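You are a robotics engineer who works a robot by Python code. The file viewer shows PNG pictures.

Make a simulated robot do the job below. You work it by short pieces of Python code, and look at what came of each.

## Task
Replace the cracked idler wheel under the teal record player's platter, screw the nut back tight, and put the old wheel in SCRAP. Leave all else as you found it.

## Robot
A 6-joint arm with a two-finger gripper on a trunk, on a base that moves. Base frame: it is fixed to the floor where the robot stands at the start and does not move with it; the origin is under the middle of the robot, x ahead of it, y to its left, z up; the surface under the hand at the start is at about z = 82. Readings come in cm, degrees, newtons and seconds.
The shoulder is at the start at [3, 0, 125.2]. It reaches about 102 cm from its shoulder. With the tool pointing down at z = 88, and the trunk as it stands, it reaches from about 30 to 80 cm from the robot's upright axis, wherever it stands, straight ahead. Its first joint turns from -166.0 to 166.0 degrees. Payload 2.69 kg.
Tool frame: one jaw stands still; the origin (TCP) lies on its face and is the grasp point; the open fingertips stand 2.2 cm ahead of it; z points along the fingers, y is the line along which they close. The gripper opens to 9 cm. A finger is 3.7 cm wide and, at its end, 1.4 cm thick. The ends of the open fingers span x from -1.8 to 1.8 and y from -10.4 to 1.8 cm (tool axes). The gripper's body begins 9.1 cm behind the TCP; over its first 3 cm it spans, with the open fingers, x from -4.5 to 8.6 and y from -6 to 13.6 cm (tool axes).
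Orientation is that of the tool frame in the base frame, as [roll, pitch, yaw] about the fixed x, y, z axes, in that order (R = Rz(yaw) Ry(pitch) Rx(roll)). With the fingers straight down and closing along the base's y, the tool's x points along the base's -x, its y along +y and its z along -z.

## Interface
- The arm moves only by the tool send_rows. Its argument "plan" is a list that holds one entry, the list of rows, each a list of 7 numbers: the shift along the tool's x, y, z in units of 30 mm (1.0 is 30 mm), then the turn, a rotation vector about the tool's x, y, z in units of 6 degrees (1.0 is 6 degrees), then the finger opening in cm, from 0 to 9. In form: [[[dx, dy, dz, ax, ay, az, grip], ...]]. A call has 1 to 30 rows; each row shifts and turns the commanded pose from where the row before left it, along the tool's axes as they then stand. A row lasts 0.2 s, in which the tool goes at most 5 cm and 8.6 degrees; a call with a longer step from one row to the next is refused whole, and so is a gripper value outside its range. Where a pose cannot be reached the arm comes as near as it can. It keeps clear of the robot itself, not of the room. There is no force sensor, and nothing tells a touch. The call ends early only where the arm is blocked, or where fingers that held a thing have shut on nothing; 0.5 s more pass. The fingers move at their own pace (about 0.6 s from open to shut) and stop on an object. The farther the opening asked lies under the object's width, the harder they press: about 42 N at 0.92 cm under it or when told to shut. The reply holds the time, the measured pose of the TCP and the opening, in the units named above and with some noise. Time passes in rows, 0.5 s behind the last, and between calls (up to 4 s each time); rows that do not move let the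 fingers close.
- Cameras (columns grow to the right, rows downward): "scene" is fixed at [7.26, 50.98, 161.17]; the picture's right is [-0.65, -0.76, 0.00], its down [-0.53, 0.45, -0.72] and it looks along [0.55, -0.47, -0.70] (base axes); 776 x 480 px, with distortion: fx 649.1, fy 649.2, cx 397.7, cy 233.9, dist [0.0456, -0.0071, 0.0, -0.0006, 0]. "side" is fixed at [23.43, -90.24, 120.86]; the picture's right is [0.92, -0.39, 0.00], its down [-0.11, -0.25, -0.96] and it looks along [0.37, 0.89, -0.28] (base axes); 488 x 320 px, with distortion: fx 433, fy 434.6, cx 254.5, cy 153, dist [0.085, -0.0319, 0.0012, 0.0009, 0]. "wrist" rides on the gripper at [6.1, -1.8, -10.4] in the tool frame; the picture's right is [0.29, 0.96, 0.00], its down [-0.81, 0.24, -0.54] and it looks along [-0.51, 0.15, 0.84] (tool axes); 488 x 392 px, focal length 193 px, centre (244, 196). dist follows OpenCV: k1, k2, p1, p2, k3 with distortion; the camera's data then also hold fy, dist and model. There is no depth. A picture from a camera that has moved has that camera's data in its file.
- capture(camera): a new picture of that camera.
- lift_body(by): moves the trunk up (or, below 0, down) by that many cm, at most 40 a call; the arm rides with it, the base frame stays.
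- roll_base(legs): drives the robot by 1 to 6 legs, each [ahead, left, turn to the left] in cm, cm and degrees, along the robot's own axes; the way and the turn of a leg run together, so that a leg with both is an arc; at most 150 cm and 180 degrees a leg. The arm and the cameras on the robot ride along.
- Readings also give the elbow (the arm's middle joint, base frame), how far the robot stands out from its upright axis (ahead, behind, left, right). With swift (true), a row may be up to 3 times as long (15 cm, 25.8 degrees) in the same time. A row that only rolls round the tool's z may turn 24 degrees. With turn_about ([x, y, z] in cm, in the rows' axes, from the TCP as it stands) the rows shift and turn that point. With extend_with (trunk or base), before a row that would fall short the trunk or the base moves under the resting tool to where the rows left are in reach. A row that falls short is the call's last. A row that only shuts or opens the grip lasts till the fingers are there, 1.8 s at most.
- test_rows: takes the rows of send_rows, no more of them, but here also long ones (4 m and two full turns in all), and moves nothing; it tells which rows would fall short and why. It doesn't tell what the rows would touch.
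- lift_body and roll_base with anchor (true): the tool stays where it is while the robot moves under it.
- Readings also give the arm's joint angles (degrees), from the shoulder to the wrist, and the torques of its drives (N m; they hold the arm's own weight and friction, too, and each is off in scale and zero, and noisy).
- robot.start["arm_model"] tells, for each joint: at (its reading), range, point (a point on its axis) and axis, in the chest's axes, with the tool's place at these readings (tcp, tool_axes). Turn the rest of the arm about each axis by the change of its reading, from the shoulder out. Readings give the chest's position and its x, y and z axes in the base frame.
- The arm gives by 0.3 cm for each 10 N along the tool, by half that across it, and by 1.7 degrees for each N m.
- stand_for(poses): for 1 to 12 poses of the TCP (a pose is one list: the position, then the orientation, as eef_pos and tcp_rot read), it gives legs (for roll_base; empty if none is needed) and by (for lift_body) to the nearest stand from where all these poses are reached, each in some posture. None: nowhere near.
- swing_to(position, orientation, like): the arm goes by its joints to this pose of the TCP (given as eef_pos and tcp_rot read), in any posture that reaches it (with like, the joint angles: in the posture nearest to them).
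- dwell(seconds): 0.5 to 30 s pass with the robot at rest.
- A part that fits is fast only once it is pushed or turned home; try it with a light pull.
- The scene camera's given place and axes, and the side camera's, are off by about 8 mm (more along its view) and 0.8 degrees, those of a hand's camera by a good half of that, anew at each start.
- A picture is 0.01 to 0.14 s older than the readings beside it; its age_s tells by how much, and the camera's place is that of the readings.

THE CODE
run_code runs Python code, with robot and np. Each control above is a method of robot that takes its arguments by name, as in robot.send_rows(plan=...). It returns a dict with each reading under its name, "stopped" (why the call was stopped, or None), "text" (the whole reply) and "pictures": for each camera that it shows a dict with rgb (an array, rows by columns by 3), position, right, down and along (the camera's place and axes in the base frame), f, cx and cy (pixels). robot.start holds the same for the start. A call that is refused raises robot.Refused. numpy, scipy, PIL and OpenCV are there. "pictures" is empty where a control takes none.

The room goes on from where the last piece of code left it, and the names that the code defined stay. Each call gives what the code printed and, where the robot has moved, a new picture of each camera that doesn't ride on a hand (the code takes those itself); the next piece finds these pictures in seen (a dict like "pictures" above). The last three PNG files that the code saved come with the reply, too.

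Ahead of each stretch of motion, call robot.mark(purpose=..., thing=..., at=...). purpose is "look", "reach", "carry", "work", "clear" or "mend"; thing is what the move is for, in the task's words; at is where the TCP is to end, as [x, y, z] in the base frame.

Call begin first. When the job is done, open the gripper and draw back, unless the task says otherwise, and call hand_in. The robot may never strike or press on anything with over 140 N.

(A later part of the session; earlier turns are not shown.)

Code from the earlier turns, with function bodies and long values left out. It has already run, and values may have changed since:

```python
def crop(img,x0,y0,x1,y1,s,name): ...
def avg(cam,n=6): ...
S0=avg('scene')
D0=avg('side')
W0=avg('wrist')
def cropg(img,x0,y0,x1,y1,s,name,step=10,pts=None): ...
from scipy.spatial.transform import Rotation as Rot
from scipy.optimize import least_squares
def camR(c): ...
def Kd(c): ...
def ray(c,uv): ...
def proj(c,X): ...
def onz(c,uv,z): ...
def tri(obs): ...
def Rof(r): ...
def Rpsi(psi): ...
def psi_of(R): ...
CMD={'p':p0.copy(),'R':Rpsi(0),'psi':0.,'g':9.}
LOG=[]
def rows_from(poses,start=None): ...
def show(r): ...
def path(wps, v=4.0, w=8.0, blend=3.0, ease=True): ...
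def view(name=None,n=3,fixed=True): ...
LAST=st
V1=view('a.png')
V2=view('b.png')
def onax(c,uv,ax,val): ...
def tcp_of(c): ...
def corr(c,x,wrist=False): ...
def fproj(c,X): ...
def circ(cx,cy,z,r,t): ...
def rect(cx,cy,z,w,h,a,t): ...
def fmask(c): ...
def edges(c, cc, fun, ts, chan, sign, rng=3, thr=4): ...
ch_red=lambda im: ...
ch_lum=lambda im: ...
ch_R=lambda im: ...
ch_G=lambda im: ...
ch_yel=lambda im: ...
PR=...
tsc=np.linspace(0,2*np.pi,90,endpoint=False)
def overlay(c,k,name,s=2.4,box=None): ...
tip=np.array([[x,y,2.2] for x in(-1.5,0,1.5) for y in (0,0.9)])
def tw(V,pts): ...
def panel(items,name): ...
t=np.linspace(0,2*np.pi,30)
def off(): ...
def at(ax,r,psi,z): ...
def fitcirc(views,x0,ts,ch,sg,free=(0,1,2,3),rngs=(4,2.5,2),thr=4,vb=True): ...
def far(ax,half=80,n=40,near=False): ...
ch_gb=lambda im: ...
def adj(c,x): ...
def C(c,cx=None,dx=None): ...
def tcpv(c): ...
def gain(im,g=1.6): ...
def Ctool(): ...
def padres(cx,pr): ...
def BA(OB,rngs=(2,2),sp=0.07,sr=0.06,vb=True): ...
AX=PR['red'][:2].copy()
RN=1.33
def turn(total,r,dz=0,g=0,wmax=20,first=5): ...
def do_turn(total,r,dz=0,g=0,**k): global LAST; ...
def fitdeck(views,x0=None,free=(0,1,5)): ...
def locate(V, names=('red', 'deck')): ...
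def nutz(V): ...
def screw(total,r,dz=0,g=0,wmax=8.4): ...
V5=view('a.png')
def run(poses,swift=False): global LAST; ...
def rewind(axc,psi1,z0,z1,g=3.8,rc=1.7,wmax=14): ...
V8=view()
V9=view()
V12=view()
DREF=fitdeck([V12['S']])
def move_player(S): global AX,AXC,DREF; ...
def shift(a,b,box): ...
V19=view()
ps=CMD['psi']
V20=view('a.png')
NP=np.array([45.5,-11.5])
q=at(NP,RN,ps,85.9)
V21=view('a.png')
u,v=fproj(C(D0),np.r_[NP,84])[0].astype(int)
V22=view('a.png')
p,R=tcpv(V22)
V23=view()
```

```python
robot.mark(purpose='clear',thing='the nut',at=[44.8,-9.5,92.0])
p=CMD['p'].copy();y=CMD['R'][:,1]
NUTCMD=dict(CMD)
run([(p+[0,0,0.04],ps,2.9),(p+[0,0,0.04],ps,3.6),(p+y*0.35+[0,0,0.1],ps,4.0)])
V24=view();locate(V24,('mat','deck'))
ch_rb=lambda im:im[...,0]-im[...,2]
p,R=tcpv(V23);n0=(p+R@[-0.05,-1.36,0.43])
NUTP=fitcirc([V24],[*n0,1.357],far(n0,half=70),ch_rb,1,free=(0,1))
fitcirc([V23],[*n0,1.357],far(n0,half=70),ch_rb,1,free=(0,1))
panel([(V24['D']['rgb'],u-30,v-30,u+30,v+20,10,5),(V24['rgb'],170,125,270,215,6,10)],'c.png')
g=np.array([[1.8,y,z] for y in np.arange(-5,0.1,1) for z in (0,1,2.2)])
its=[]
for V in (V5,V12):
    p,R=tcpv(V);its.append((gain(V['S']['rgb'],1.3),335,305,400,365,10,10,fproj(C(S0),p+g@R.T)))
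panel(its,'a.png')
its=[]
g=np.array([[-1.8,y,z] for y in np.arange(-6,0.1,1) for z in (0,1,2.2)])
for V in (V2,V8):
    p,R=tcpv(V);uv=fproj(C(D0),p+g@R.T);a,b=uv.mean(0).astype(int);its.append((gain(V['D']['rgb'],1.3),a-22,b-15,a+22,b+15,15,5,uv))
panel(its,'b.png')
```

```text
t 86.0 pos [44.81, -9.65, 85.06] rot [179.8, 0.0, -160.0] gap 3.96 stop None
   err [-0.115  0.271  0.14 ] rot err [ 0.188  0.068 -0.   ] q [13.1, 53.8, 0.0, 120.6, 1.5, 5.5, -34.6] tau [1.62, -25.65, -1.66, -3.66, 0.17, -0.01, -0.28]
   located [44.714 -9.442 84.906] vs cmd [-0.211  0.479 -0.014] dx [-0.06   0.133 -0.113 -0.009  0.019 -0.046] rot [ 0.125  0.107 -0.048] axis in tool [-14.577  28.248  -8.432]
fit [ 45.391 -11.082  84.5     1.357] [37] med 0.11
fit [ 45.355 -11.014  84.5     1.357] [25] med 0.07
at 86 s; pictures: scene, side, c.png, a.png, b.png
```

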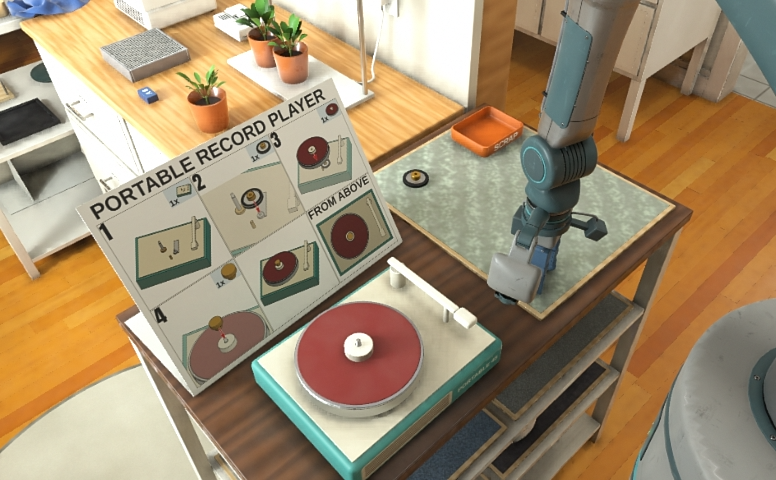

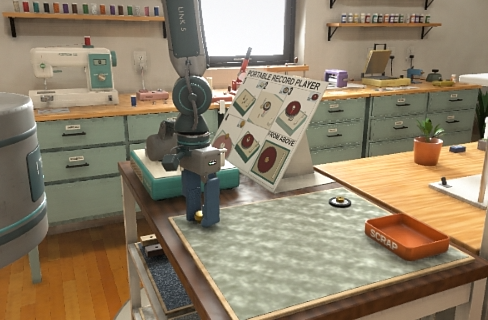

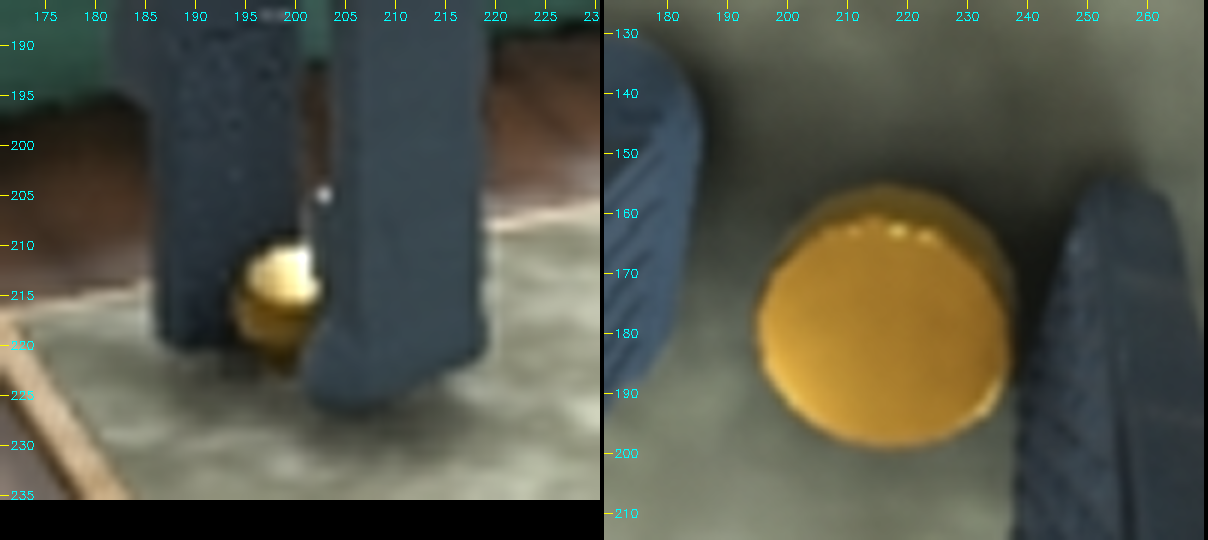

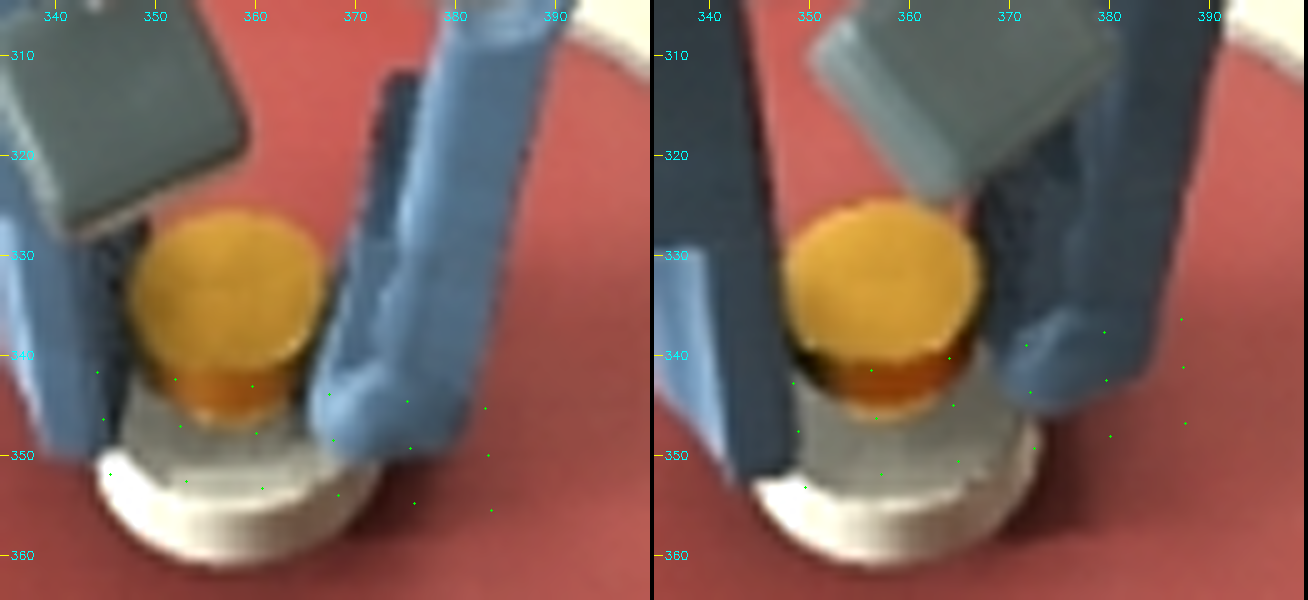

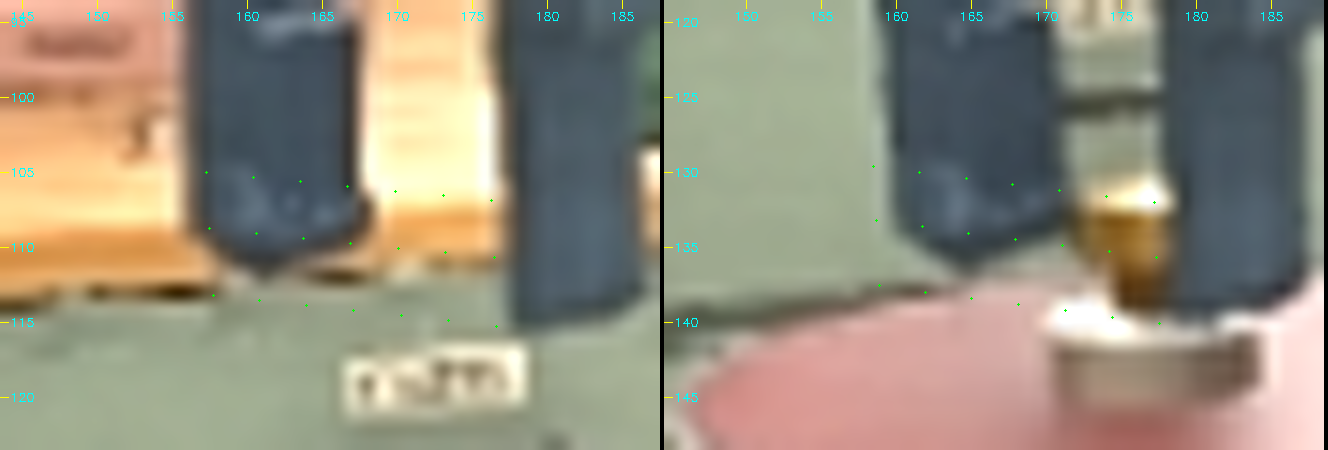

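```python
ct=Ctool()
for nm,near,fr,tp_ in [('9',(68,155),(79,210),(73,127)),('5.79',(130,164),(130.5,212),(147,138.7)),('4.67',(146.5,167.5),(145.5,213.5),(166,143.3))]:
    s=least_squares(lambda x:(fproj(ct,np.array([[x[0],x[1],x[2]],[-x[0],x[1],x[2]]]))-[near,fr]).ravel(),[1.5,-5,-2])
    print(nm,s.x,s.fun,onax(ct,tp_,0,s.x[0]))
its=[]
for V,xx in ((V1,-1.8),(V9,1.8)):
    g=np.array([[0,y,z] for y in np.arange(-7,0.1,1) for z in (0,1,2.2)])
    p,R=tcpv(V);uv=fproj(C(D0),p+g@R.T);a,b=uv.mean(0).astype(int);its.append((gain(V['D']['rgb'],1.2),a-25,b-25,a+25,b+15,13,5,uv))
panel(its,'b.png')
panel([(gain(V['rgb'],1.4),140,120,270,230,5,10) for V in (V5,V21)],'a.png')
its=[]
for V in (W0,V1):
    g=np.array([[x,y,z] for x in(-1.8,1.8) for y in np.arange(-10,-4.9,1) for z in (0,1,2.2)])
    p,R=tcpv(V);uv=fproj(C(S0),p+g@R.T);a,b=uv.mean(0).astype(int);its.append((gain(V['S']['rgb'],1.2),a-30,b-45,a+30,b+20,11,5))
panel(its,'c.png')
```

```text
9 [ 1.368 -7.461 -3.208] [ 0.123 -0.024 -0.146  0.029] [ 1.368 -9.072 -0.619]
5.79 [ 1.33  -5.467 -2.647] [-0.155  0.003  0.18  -0.003] [ 1.33  -6.078  0.546]
4.67 [ 1.311 -4.813 -2.547] [ 0.239  0.008 -0.277 -0.009] [ 1.311 -5.078  0.69 ]
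at 86 s; pictures: b.png, a.png, c.png
```

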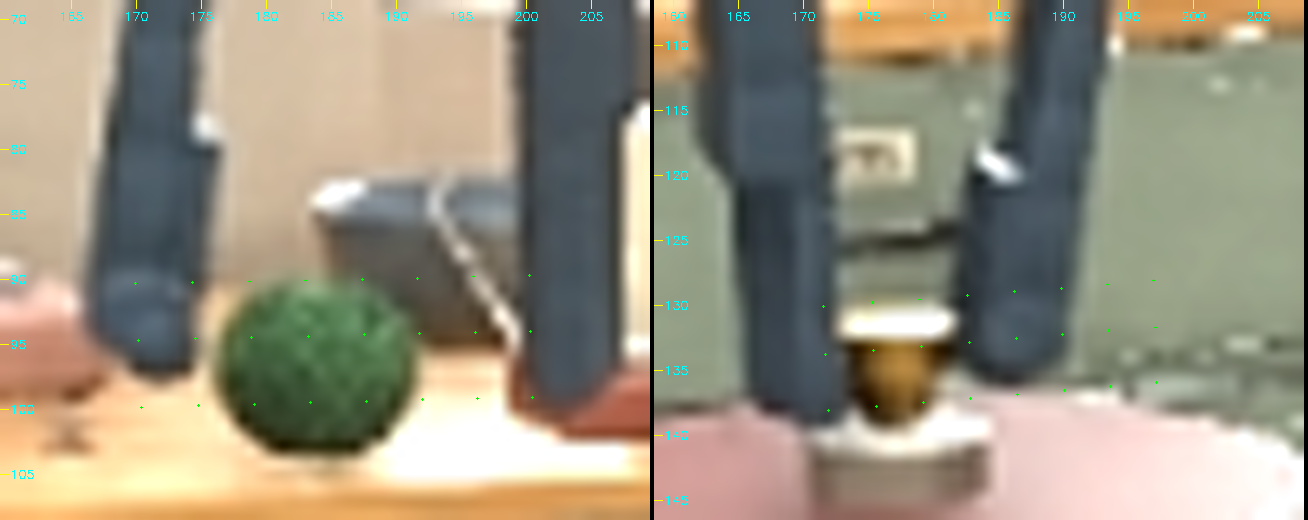

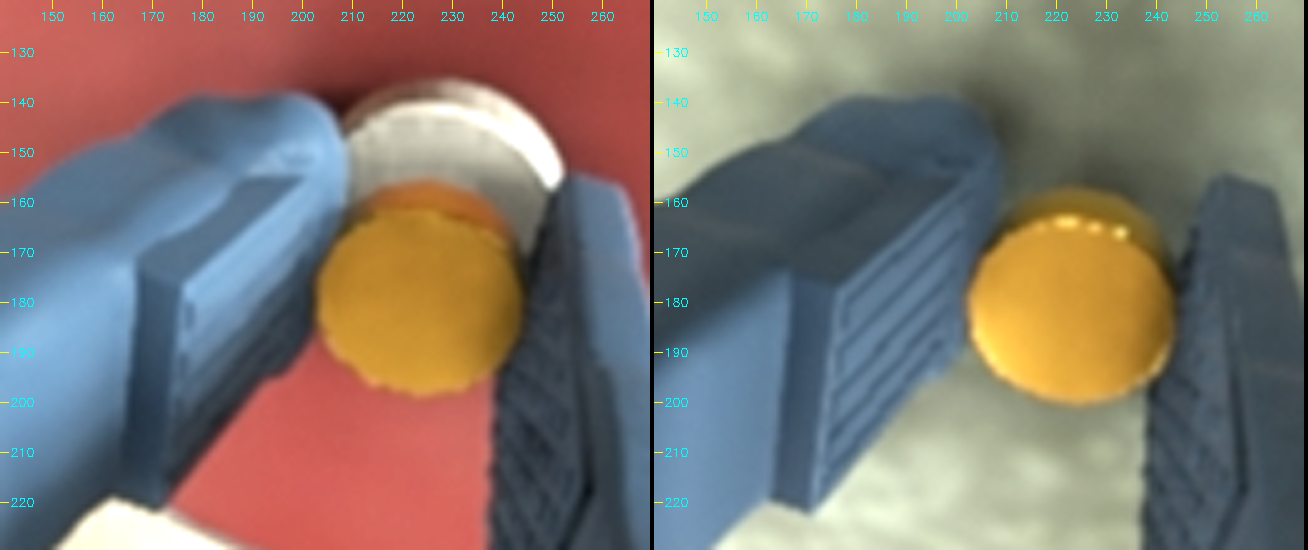

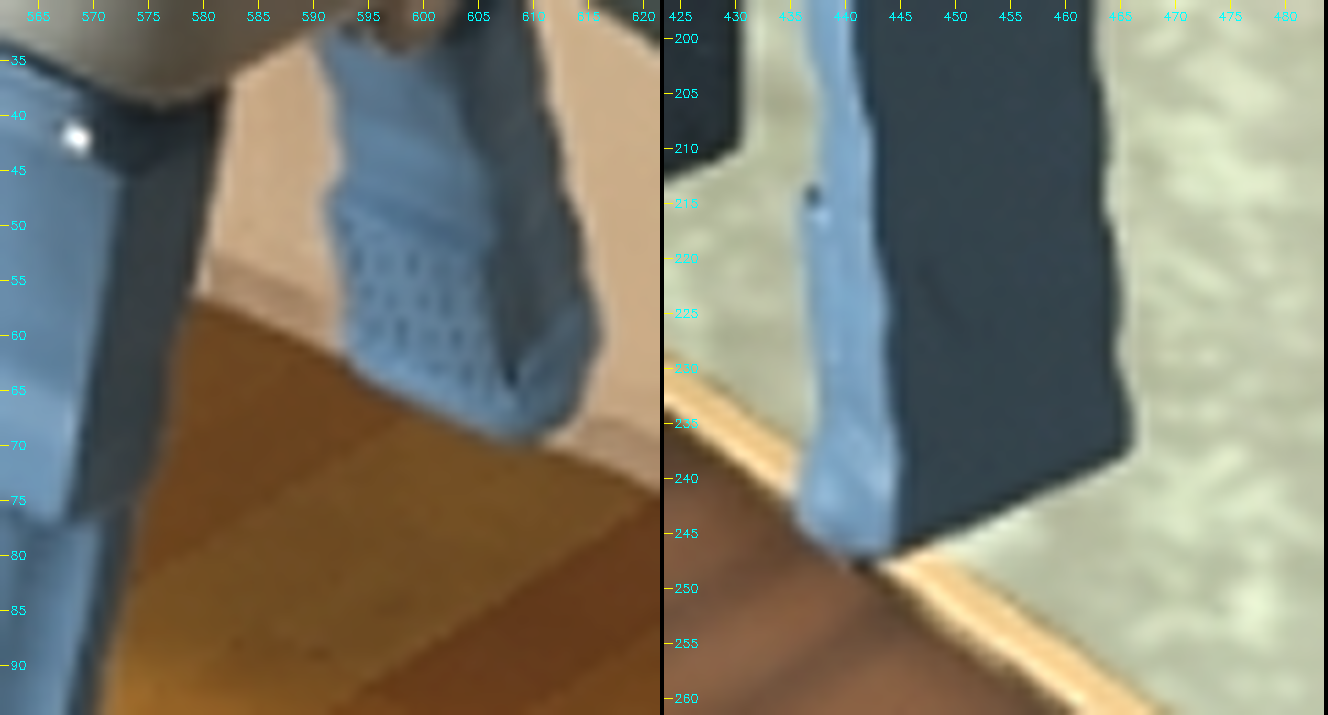

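```python
def RT(psi,tl=0): return Rpsi(psi)@Rot.from_euler('x',-tl,degrees=True).as_matrix()
CMD['tl']=0.
def rows_from(poses):
    p=CMD['p'].copy();R=CMD['R'].copy();rows=[]
    for P_ in poses:
        q,psi,g=P_[:3];Rn=RT(psi,P_[3] if len(P_)>3 else 0)
        d=R.T@(np.array(q)-p)/3; a=Rot.from_matrix(R.T@Rn).as_rotvec(degrees=True)/6
        rows.append([*map(float,d),*map(float,a),float(g)]); p=np.array(q,float);R=Rn
    return rows
def run(poses,swift=False):
    global LAST
    for i in range(0,len(poses),30):
        ch=poses[i:i+30]
        r=robot.send_rows(plan=[rows_from(ch)],**({'swift':True} if swift else {}))
        L=ch[-1];tl=L[3] if len(L)>3 else 0
        CMD.update(p=np.array(L[0],float),R=RT(L[1],tl),psi=L[1],g=L[2],tl=tl)
        LAST=r; LOG.append((dict(CMD),{k:v for k,v in r.items() if k!='pictures'})); show(r)
        if r['stopped']: print(r['text']); raise RuntimeError('stopped')
    return r
def path(wps,v=4.0,w=7.8,blend=3.0,a0=2.5,a1=3.0):
    K=[np.r_[CMD['p'],CMD['psi'],CMD['g'],CMD['tl']]]+[np.r_[q[0],q[1],q[2],q[3] if len(q)>3 else 0] for q in wps]
    pts=[K[0]]
    for i in range(1,len(K)-1):
        a,b,c=K[i-1],K[i],K[i+1]
        la=np.linalg.norm((b-a)[:3]);lc=np.linalg.norm((c-b)[:3])
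        fa=min(blend/max(la,1e-6),0.45);fc=min(blend/max(lc,1e-6),0.45)
        s=b+(a-b)*fa;e=b+(c-b)*fc
        for t in np.linspace(0,1,12): pts.append((1-t)**2*s+2*t*(1-t)*b+t*t*e)
    pts.append(K[-1]);pts=np.array(pts)
    d=np.diff(pts,axis=0);cost=np.maximum(np.linalg.norm(d[:,:3],axis=1)/v,np.hypot(d[:,3],d[:,5])/w)+1e-9
    s=np.r_[0,np.cumsum(cost)];T=s[-1];n=1
    while True:
        sp=np.array([min(1,(i+1)/a0,(n-i)/a1) for i in range(n)])
        if sp.sum()>=T: break
        n+=1
    ss=np.cumsum(sp)/sp.sum()*T
    out=np.array([np.interp(ss,s,pts[:,k]) for k in range(6)]).T
    return [(o[:3],float(o[3]),float(o[4]),float(o[5])) for o in out]
def gpose(ax,r,psi,tl,zedge,ztip,clear=0.):
    R=RT(psi,tl);E=np.r_[ax[:2],zedge]+Rpsi(psi)[:,1]*(r+clear)
    return E-R[:,2]*(2.2-(zedge-ztip)/np.cos(np.radians(tl)))
PSP=72;TL=6
OFF=np.array([-0.15,0.45,0.05])
gp=gpose(AX,1.92,PSP,TL,91.65,90.70,0.4)
robot.mark(purpose='reach',thing='the platter',at=[float(x) for x in gp.round(1)])
q=gp-OFF+[0,0,1.9]
pl=path([(CMD['p']+[0,0,6],ps,4.0,0),(np.r_[CMD['p'][:2]+[0.5,5],98.],ps+12,4.6,1),(np.r_[q[:2],99.],PSP,5.2,TL),(q,PSP,5.2,TL)],v=3.5,blend=4,a0=3.5)
print(len(pl),robot.test_rows(plan=[rows_from(pl)])['text'])
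run(pl)
V25=view('a.png');print('deck',fitdeck([V25['S']])-DREF);p,R=locate(V25)
print('want',gp,'is',p)
panel([(V25['D']['rgb'],150,110,205,155,12,5,fproj(C(D0),p+tip@R.T)),(V25['rgb'],160,110,270,200,6,10)],'c.png')
```

```text
15 every row is in reach
t 90.1 pos [46.77, 22.66, 94.84] rot [173.8, -0.1, -108.0] gap 5.05 stop None
   err [-0.09   0.368  0.102] rot err [-0.033  0.221 -0.   ] q [-25.4, 45.0, 0.0, 110.2, 8.3, 29.3, -53.9] tau [1.78, -27.08, -1.81, -6.54, 0.22, 0.0, -0.25]
deck [-0.003  0.004  0.     0.     0.    -0.002]
   located [46.631 22.879 94.813] vs cmd [-0.229  0.587  0.075] dx [-0.067  0.284 -0.055  0.012 -0.126 -0.06 ] rot [-0.102  0.037 -0.052] axis in tool [ 0.101 -2.443  1.164]
want [46.71  22.742 92.888] is [46.631 22.879 94.813]
at 90 s; pictures: scene, side, a.png, c.png
```

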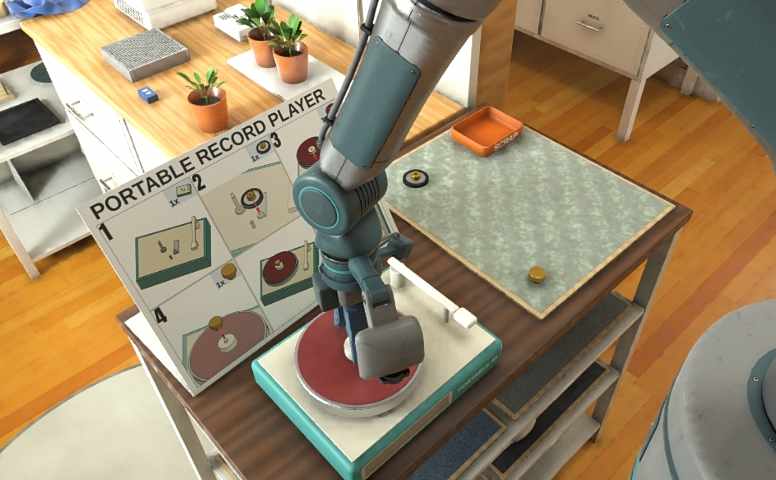

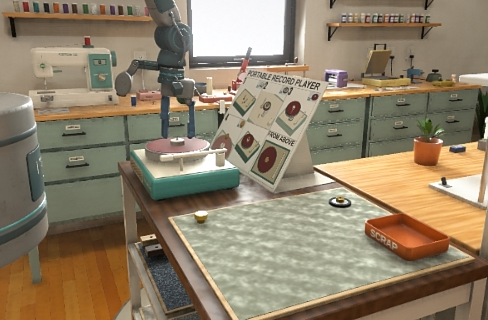

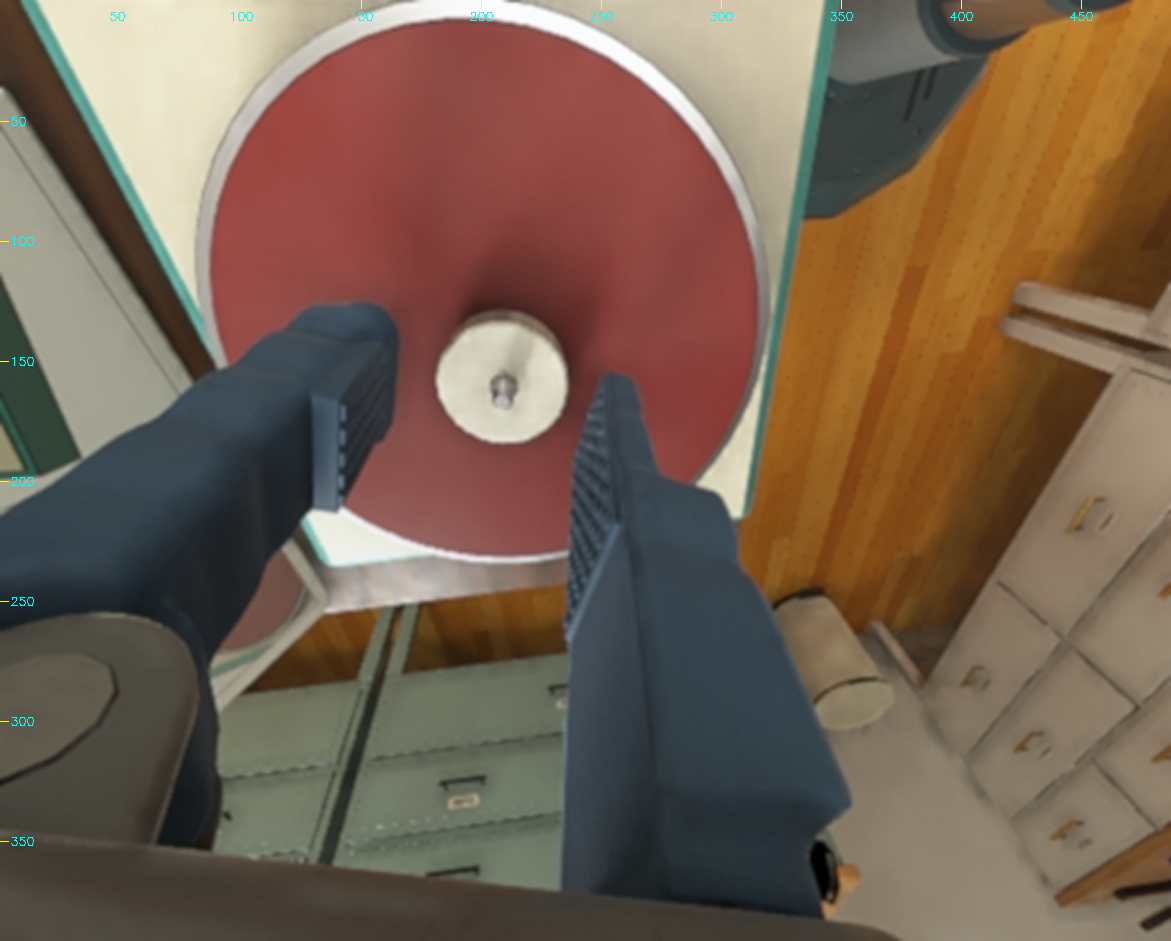

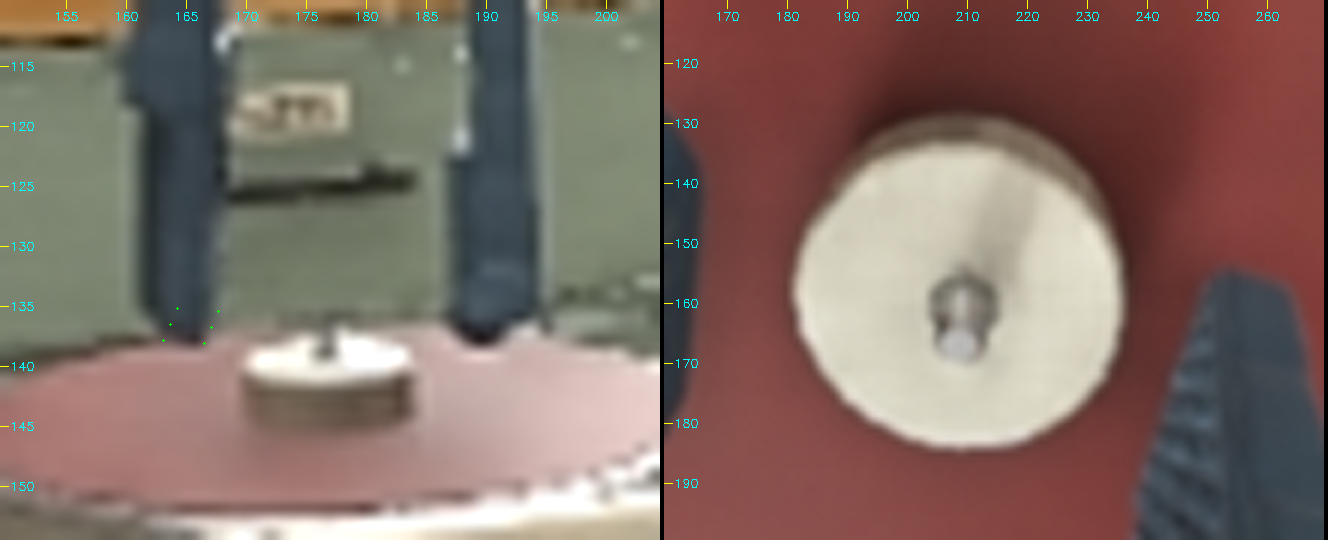

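```python
HUB=fitcirc([V25,V24['S']],[*AX,91.75,1.92],far(AX,half=85),ch_G,1)
SPT,_=tri([(C(V25),(208.8,166.8)),(C(V25['D']),(176.6,136.3))]);print('spindle tip',SPT,_)
o,d=ray(C(V25),(208.8,166.8));k=np.dot(AX-o[:2],d[:2])/np.dot(d[:2],d[:2]);print(o+k*d)
fitcirc([V25],[*AX,91.75,0.4],far(AX,half=100,near=True),ch_G,-1,free=(0,1,3))
p,R=tcpv(V25);OFF=p-CMD['p']
gp=gpose(AX,1.92,PSP,TL,91.65,90.68,0.12)
run(path([(gp-OFF+[0,0,0.7]+Rpsi(PSP)[:,1]*0.2,PSP,4.8,TL),(gp-OFF,PSP,4.8,TL)],v=0.8,blend=0.5,a0=1.5,a1=2))
V26=view();p,R=locate(V26)
print('want',gp,'is',p)
panel([(V26['D']['rgb'],150,110,205,155,12,5,fproj(C(D0),p+tip@R.T)),(V26['rgb'],160,120,270,210,6,10)],'c.png')
```

```text
fit [48.814 22.092 91.853  1.907] [40, 40] med 0.07
spindle tip [48.808 22.131 92.729] [0.0, 0.0]
[48.793 22.065 92.871]
fit [48.794 22.087 91.75   0.419] [40] med 0.08
t 91.1 pos [47.03, 22.25, 93.02] rot [173.8, -0.1, -108.0] gap 4.78 stop None
   err [-0.174  0.181  0.227] rot err [-0.033  0.221 -0.   ] q [-24.9, 47.4, 0.0, 109.3, 8.5, 27.9, -54.6] tau [2.21, -24.96, -1.59, -5.81, 0.0, -0.07, -0.26]
   located [46.977 22.538 93.04 ] vs cmd [-0.226  0.469  0.247] dx [-0.168  0.14  -0.114  0.051 -0.013  0.011] rot [-0.147  0.072 -0.167] axis in tool [-0.116 -1.824 -0.555]
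want [46.975 22.656 92.868] is [46.977 22.538 93.04 ]
at 91 s; pictures: scene, side, c.png
```

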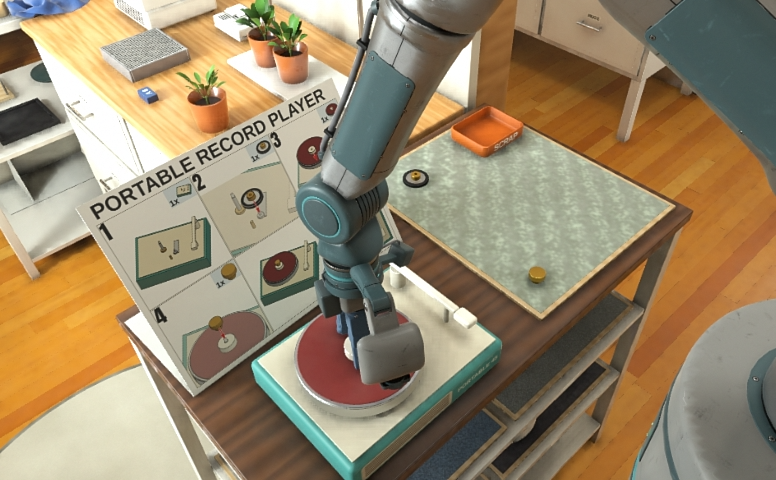

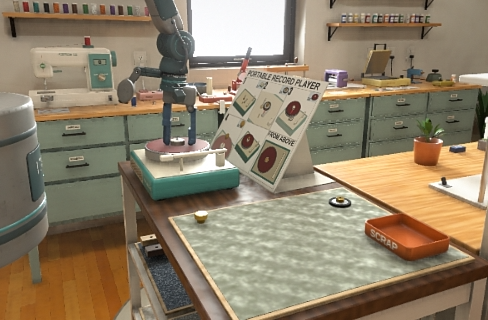

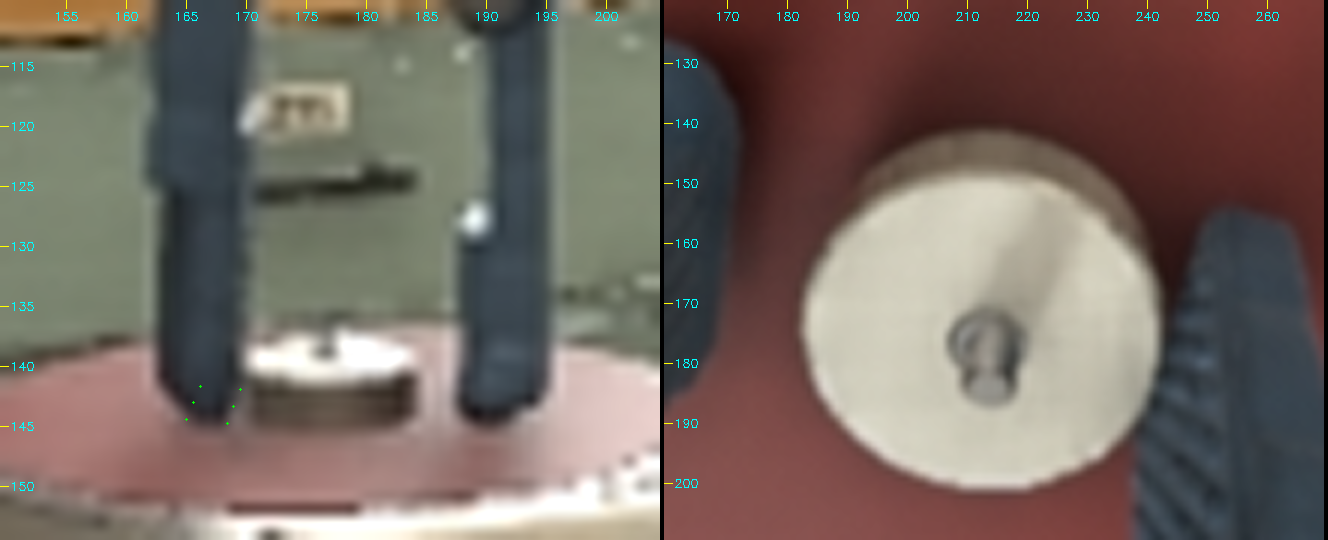

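```python
p,R=tcpv(V26);gp=gpose(AX+[0.01,0.02],1.90,PSP,TL,91.78,90.85,0.0);d=gp-p;d[2]=0.02;print(d)
run([(CMD['p']+d,PSP,4.2,TL),(CMD['p']+d,PSP,0,TL)])
V27=view();p,R=locate(V27,('deck',));print('deck',fitdeck([V27['S']])-DREF)
print('want',gp,'is',p)
panel([(V27['D']['rgb'],150,110,205,155,12,5,fproj(C(D0),p+tip@R.T)),(V27['rgb'],160,120,270,210,6,10)],'c.png')
```

```text
[0.144 0.094 0.02 ]
t 92.2 pos [47.26, 22.46, 92.98] rot [174.0, -0.3, -108.2] gap 3.68 stop None
   err [-0.088  0.297  0.167] rot err [-0.285  0.093 -0.2  ] q [-25.0, 47.6, 0.0, 109.1, 8.4, 28.0, -54.4] tau [1.23, -26.7, -1.76, -7.66, 0.1, -0.22, -0.22]
   located [47.122 22.538 92.95 ] vs cmd [-0.226  0.375  0.137] dx [-0.082  0.161 -0.07  -0.006  0.006 -0.025] rot [-0.271  0.132 -0.161] axis in tool [-0.07  -1.678 -0.631]
deck [-0.003  0.005  0.     0.     0.     0.001]
want [47.122 22.632 93.038] is [47.122 22.538 92.95 ]
at 92 s; pictures: scene, side, c.png
```

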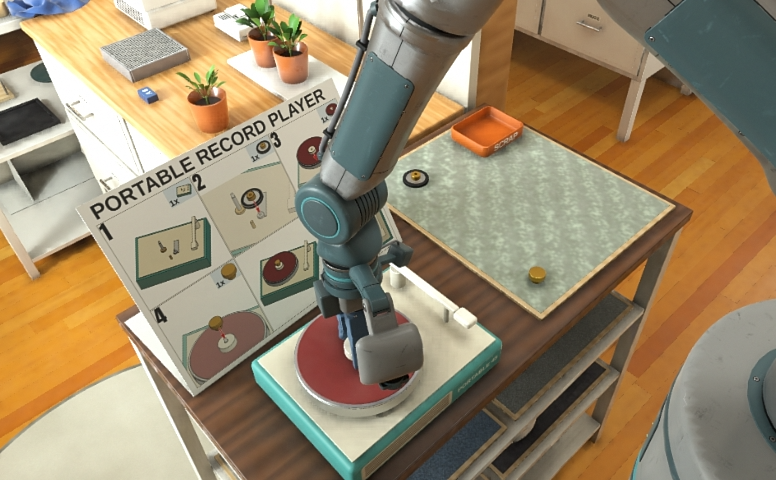

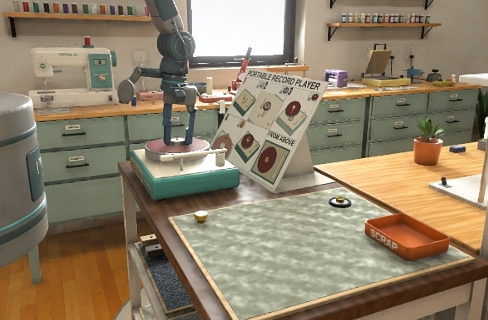

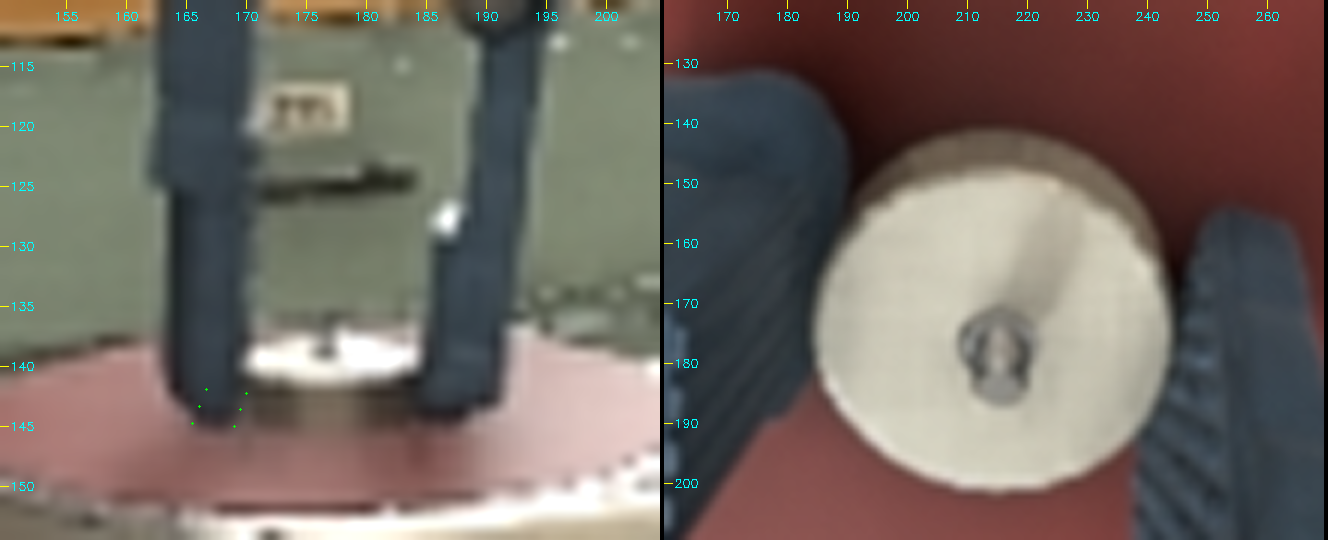

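```python
def tcirc(x,dz,r,t):
    R=Rot.from_rotvec([x[3],x[4],0],degrees=True).as_matrix()
    return np.c_[r*np.cos(t),r*np.sin(t),np.full_like(t,dz)]@R.T+x[:3]
def fitbody(obs,x0,rngs=(5,3,2),vb=True,free=(0,1,2,3,4)):
    # obs: (view,dz,r,ts,chan,sign)
    x=np.array(x0,float);free=list(free)
    for rng in rngs:
        Es=[(C(c),dz,r,edges(c,C(c),lambda t:tcirc(x,dz,r,t),ts(c) if callable(ts) else ts,ch,sg,rng)) for c,dz,r,ts,ch,sg in obs]
        def res(y):
            z=x.copy();z[free]=y
            return np.concatenate([((fproj(cc,tcirc(z,dz,r,e[:,0]))-e[:,1:3])*e[:,3:5]).sum(1) for cc,dz,r,e in Es])
        s=least_squares(res,x[free],loss='cauchy',f_scale=0.4);x[free]=s.x
    if vb: print('   body',x,[len(e[3]) for e in Es],'med',np.round(np.median(np.abs(s.fun)),2))
    return x
RR=PR['red'][3];ZR=PR['red'][2]
def platter(V,guess=None):
    p,R=tcpv(V)
    g=p+R@PIT if guess is None else np.array(guess)
    x=fitbody([(V,0,RR,tsc,ch_G,-1),(V,HUB[2]-ZR,HUB[3],far(g,half=60),ch_G,1)],[*g,0,0],rngs=(8,4,2))
    print('   platter in tool',R.T@(x[:3]-p));return x
p,R=tcpv(V27);PIT=R.T@(np.r_[AX,ZR]-p);platter(V26,np.r_[AX,ZR]);x=platter(V27);PIT=R.T@(x[:3]-p)
PP=np.array([58.0,-22.5])
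robot.mark(purpose='carry',thing='the platter',at=[56.3,-22.0,87.3])
PLCMD=dict(CMD)
p=CMD['p']+[-0.03,0,0]
run([(p+[0,0,z],PSP,0,TL) for z in (0.2,0.5,0.85,1.2)])
V28=view();p,R=locate(V28,('deck',));print('deck',fitdeck([V28['S']])-DREF);platter(V28)
panel([(V28['D']['rgb'],125,110,245,205,7,10),(V28['rgb'],160,120,270,210,5,10)],'c.png')
```

```text
body [48.839 22.091 90.607 -0.439  0.908] [62, 35] med 0.09
   platter in tool [-0.162 -2.153  2.218]
   body [48.868 22.061 90.591 -0.379  1.018] [62, 33] med 0.06
   platter in tool [-0.104 -2.046  2.155]
t 93.3 pos [47.25, 22.39, 94.18] rot [173.8, -0.2, -108.3] gap 3.68 stop None
   err [-0.068  0.227  0.167] rot err [-0.128  0.252 -0.3  ] q [-25.0, 46.2, 0.0, 109.4, 8.2, 29.2, -54.2] tau [0.49, -28.84, -1.65, -7.58, 0.21, 0.01, -0.2]
   located [47.114 22.526 94.071] vs cmd [-0.205  0.363  0.058] dx [-0.195  0.066 -0.048  0.015  0.025 -0.032] rot [-0.306  0.309 -0.126] axis in tool [-0.089 -1.802  0.478]
deck [-0.004  0.004  0.     0.     0.    -0.004]
   body [48.846 22.032 91.699 -1.036  1.521] [65, 33] med 0.08
   platter in tool [-0.086 -2.046  2.162]
at 93 s; pictures: scene, side, c.png
```

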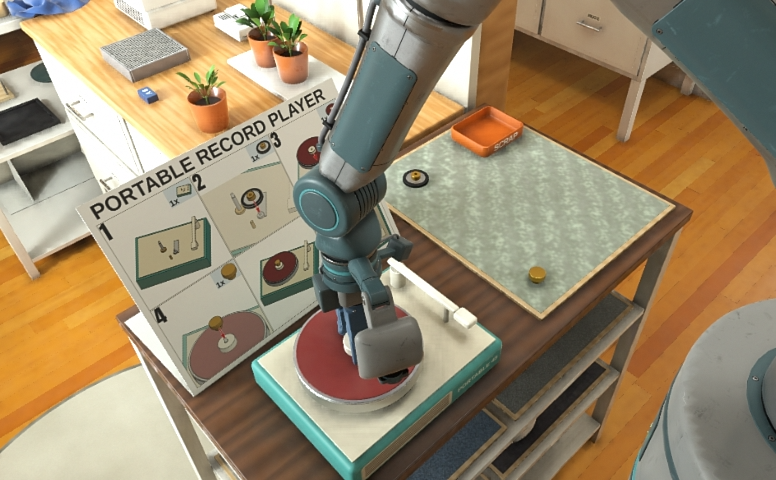

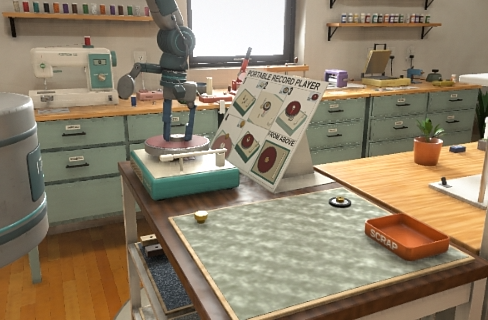

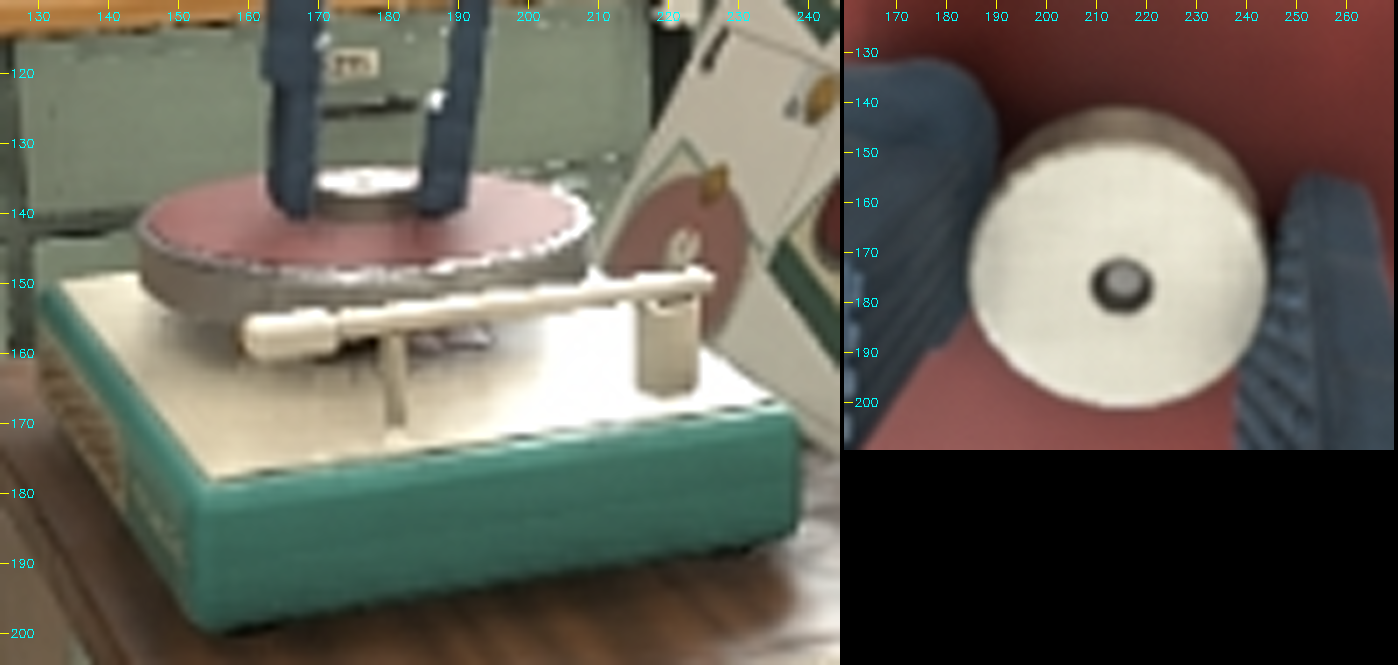

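```python
p=CMD['p'].copy()
q=np.r_[PP,0]+PLCMD['p']-np.r_[AX,0];q[2]=88.3
up=path([(p+[0,0,4.2],PSP,0,TL)],v=0.9,a0=2,a1=1)
sv=dict(CMD);CMD.update(p=up[-1][0])
rest=path([(p+[0,0,6.5],PSP,0,TL),(np.r_[q[:2]+[-1.2,7],p[2]+5.5],PSP,0,TL),(q+[0,0,5],PSP,0,TL),(q,PSP,0,TL)],v=3.0,blend=4,a0=3,a1=4)
CMD.update(sv);pl=up+rest
for a in pl: print(a[0])
print(len(pl),robot.test_rows(plan=[rows_from(pl[:30])])['text'])
run(pl)
V29=view('a.png');p,R=locate(V29,('mat',));print('deck',fitdeck([V29['S']])-DREF);x=platter(V29)
u,v=fproj(C(D0),x[:3])[0].astype(int)
pts=np.r_[tcirc(x,-2.2,8.6,t),circ(*x[:2],82.45,8.6,t)]
panel([(V29['D']['rgb'],u-60,v-35,u+60,v+45,10,10,fproj(C(D0),pts))],'c.png')
panel([(V29['S']['rgb'],320,315,440,410,8,10),(V29['D']['rgb'],160,125,210,175,8,10)],'b.png')
```

```text
[47.318 22.163 94.395]
[47.318 22.163 95.158]
[47.318 22.163 95.922]
[47.318 22.163 96.686]
[47.318 22.163 97.449]
[47.318 22.163 98.213]
[47.318 22.163 99.183]
[ 47.589  20.896 100.284]
[ 48.196  18.058 100.404]
[ 48.805  15.214 100.328]
[ 49.413  12.37  100.252]
[ 50.022   9.526 100.176]
[ 50.63    6.683 100.101]
[ 51.238   3.839 100.025]
[51.847  0.995 99.949]
[52.455 -1.849 99.874]
[53.064 -4.693 99.798]
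[53.672 -7.537 99.722]
[ 54.281 -10.381  99.647]
[ 54.88  -13.215  99.434]
[ 55.418 -15.92   98.54 ]
[ 55.851 -18.299  96.938]
[ 56.215 -20.421  94.983]
[ 56.496 -22.059  92.614]
[ 56.555 -22.402  90.482]
[ 56.555 -22.402  89.027]
[ 56.555 -22.402  88.3  ]
27 every row is in reach
t 99.8 pos [56.3, -22.16, 88.5] rot [173.7, -0.2, -108.2] gap 3.68 stop None
   err [-0.255  0.242  0.2  ] rot err [-0.097  0.347 -0.201] q [22.4, 59.6, 0.0, 89.1, -1.0, 37.3, -93.4] tau [1.43, -33.83, -1.94, -8.54, 0.12, 0.09, -0.27]
   located [ 56.183 -22.114  88.408] vs cmd [-0.372  0.288  0.108] dx [-0.045  0.026  0.087  0.058  0.004  0.052] rot [-0.194  0.32  -0.137] axis in tool [-39.659  21.217  -2.897]
deck [ 0.002 -0.011  0.     0.     0.    -0.007]
   body [ 57.916 -22.605  86.029  -0.796   1.552] [63, 34] med 0.11
   platter in tool [-0.085 -2.048  2.169]
at 100 s; pictures: scene, side, a.png, c.png, b.png
```

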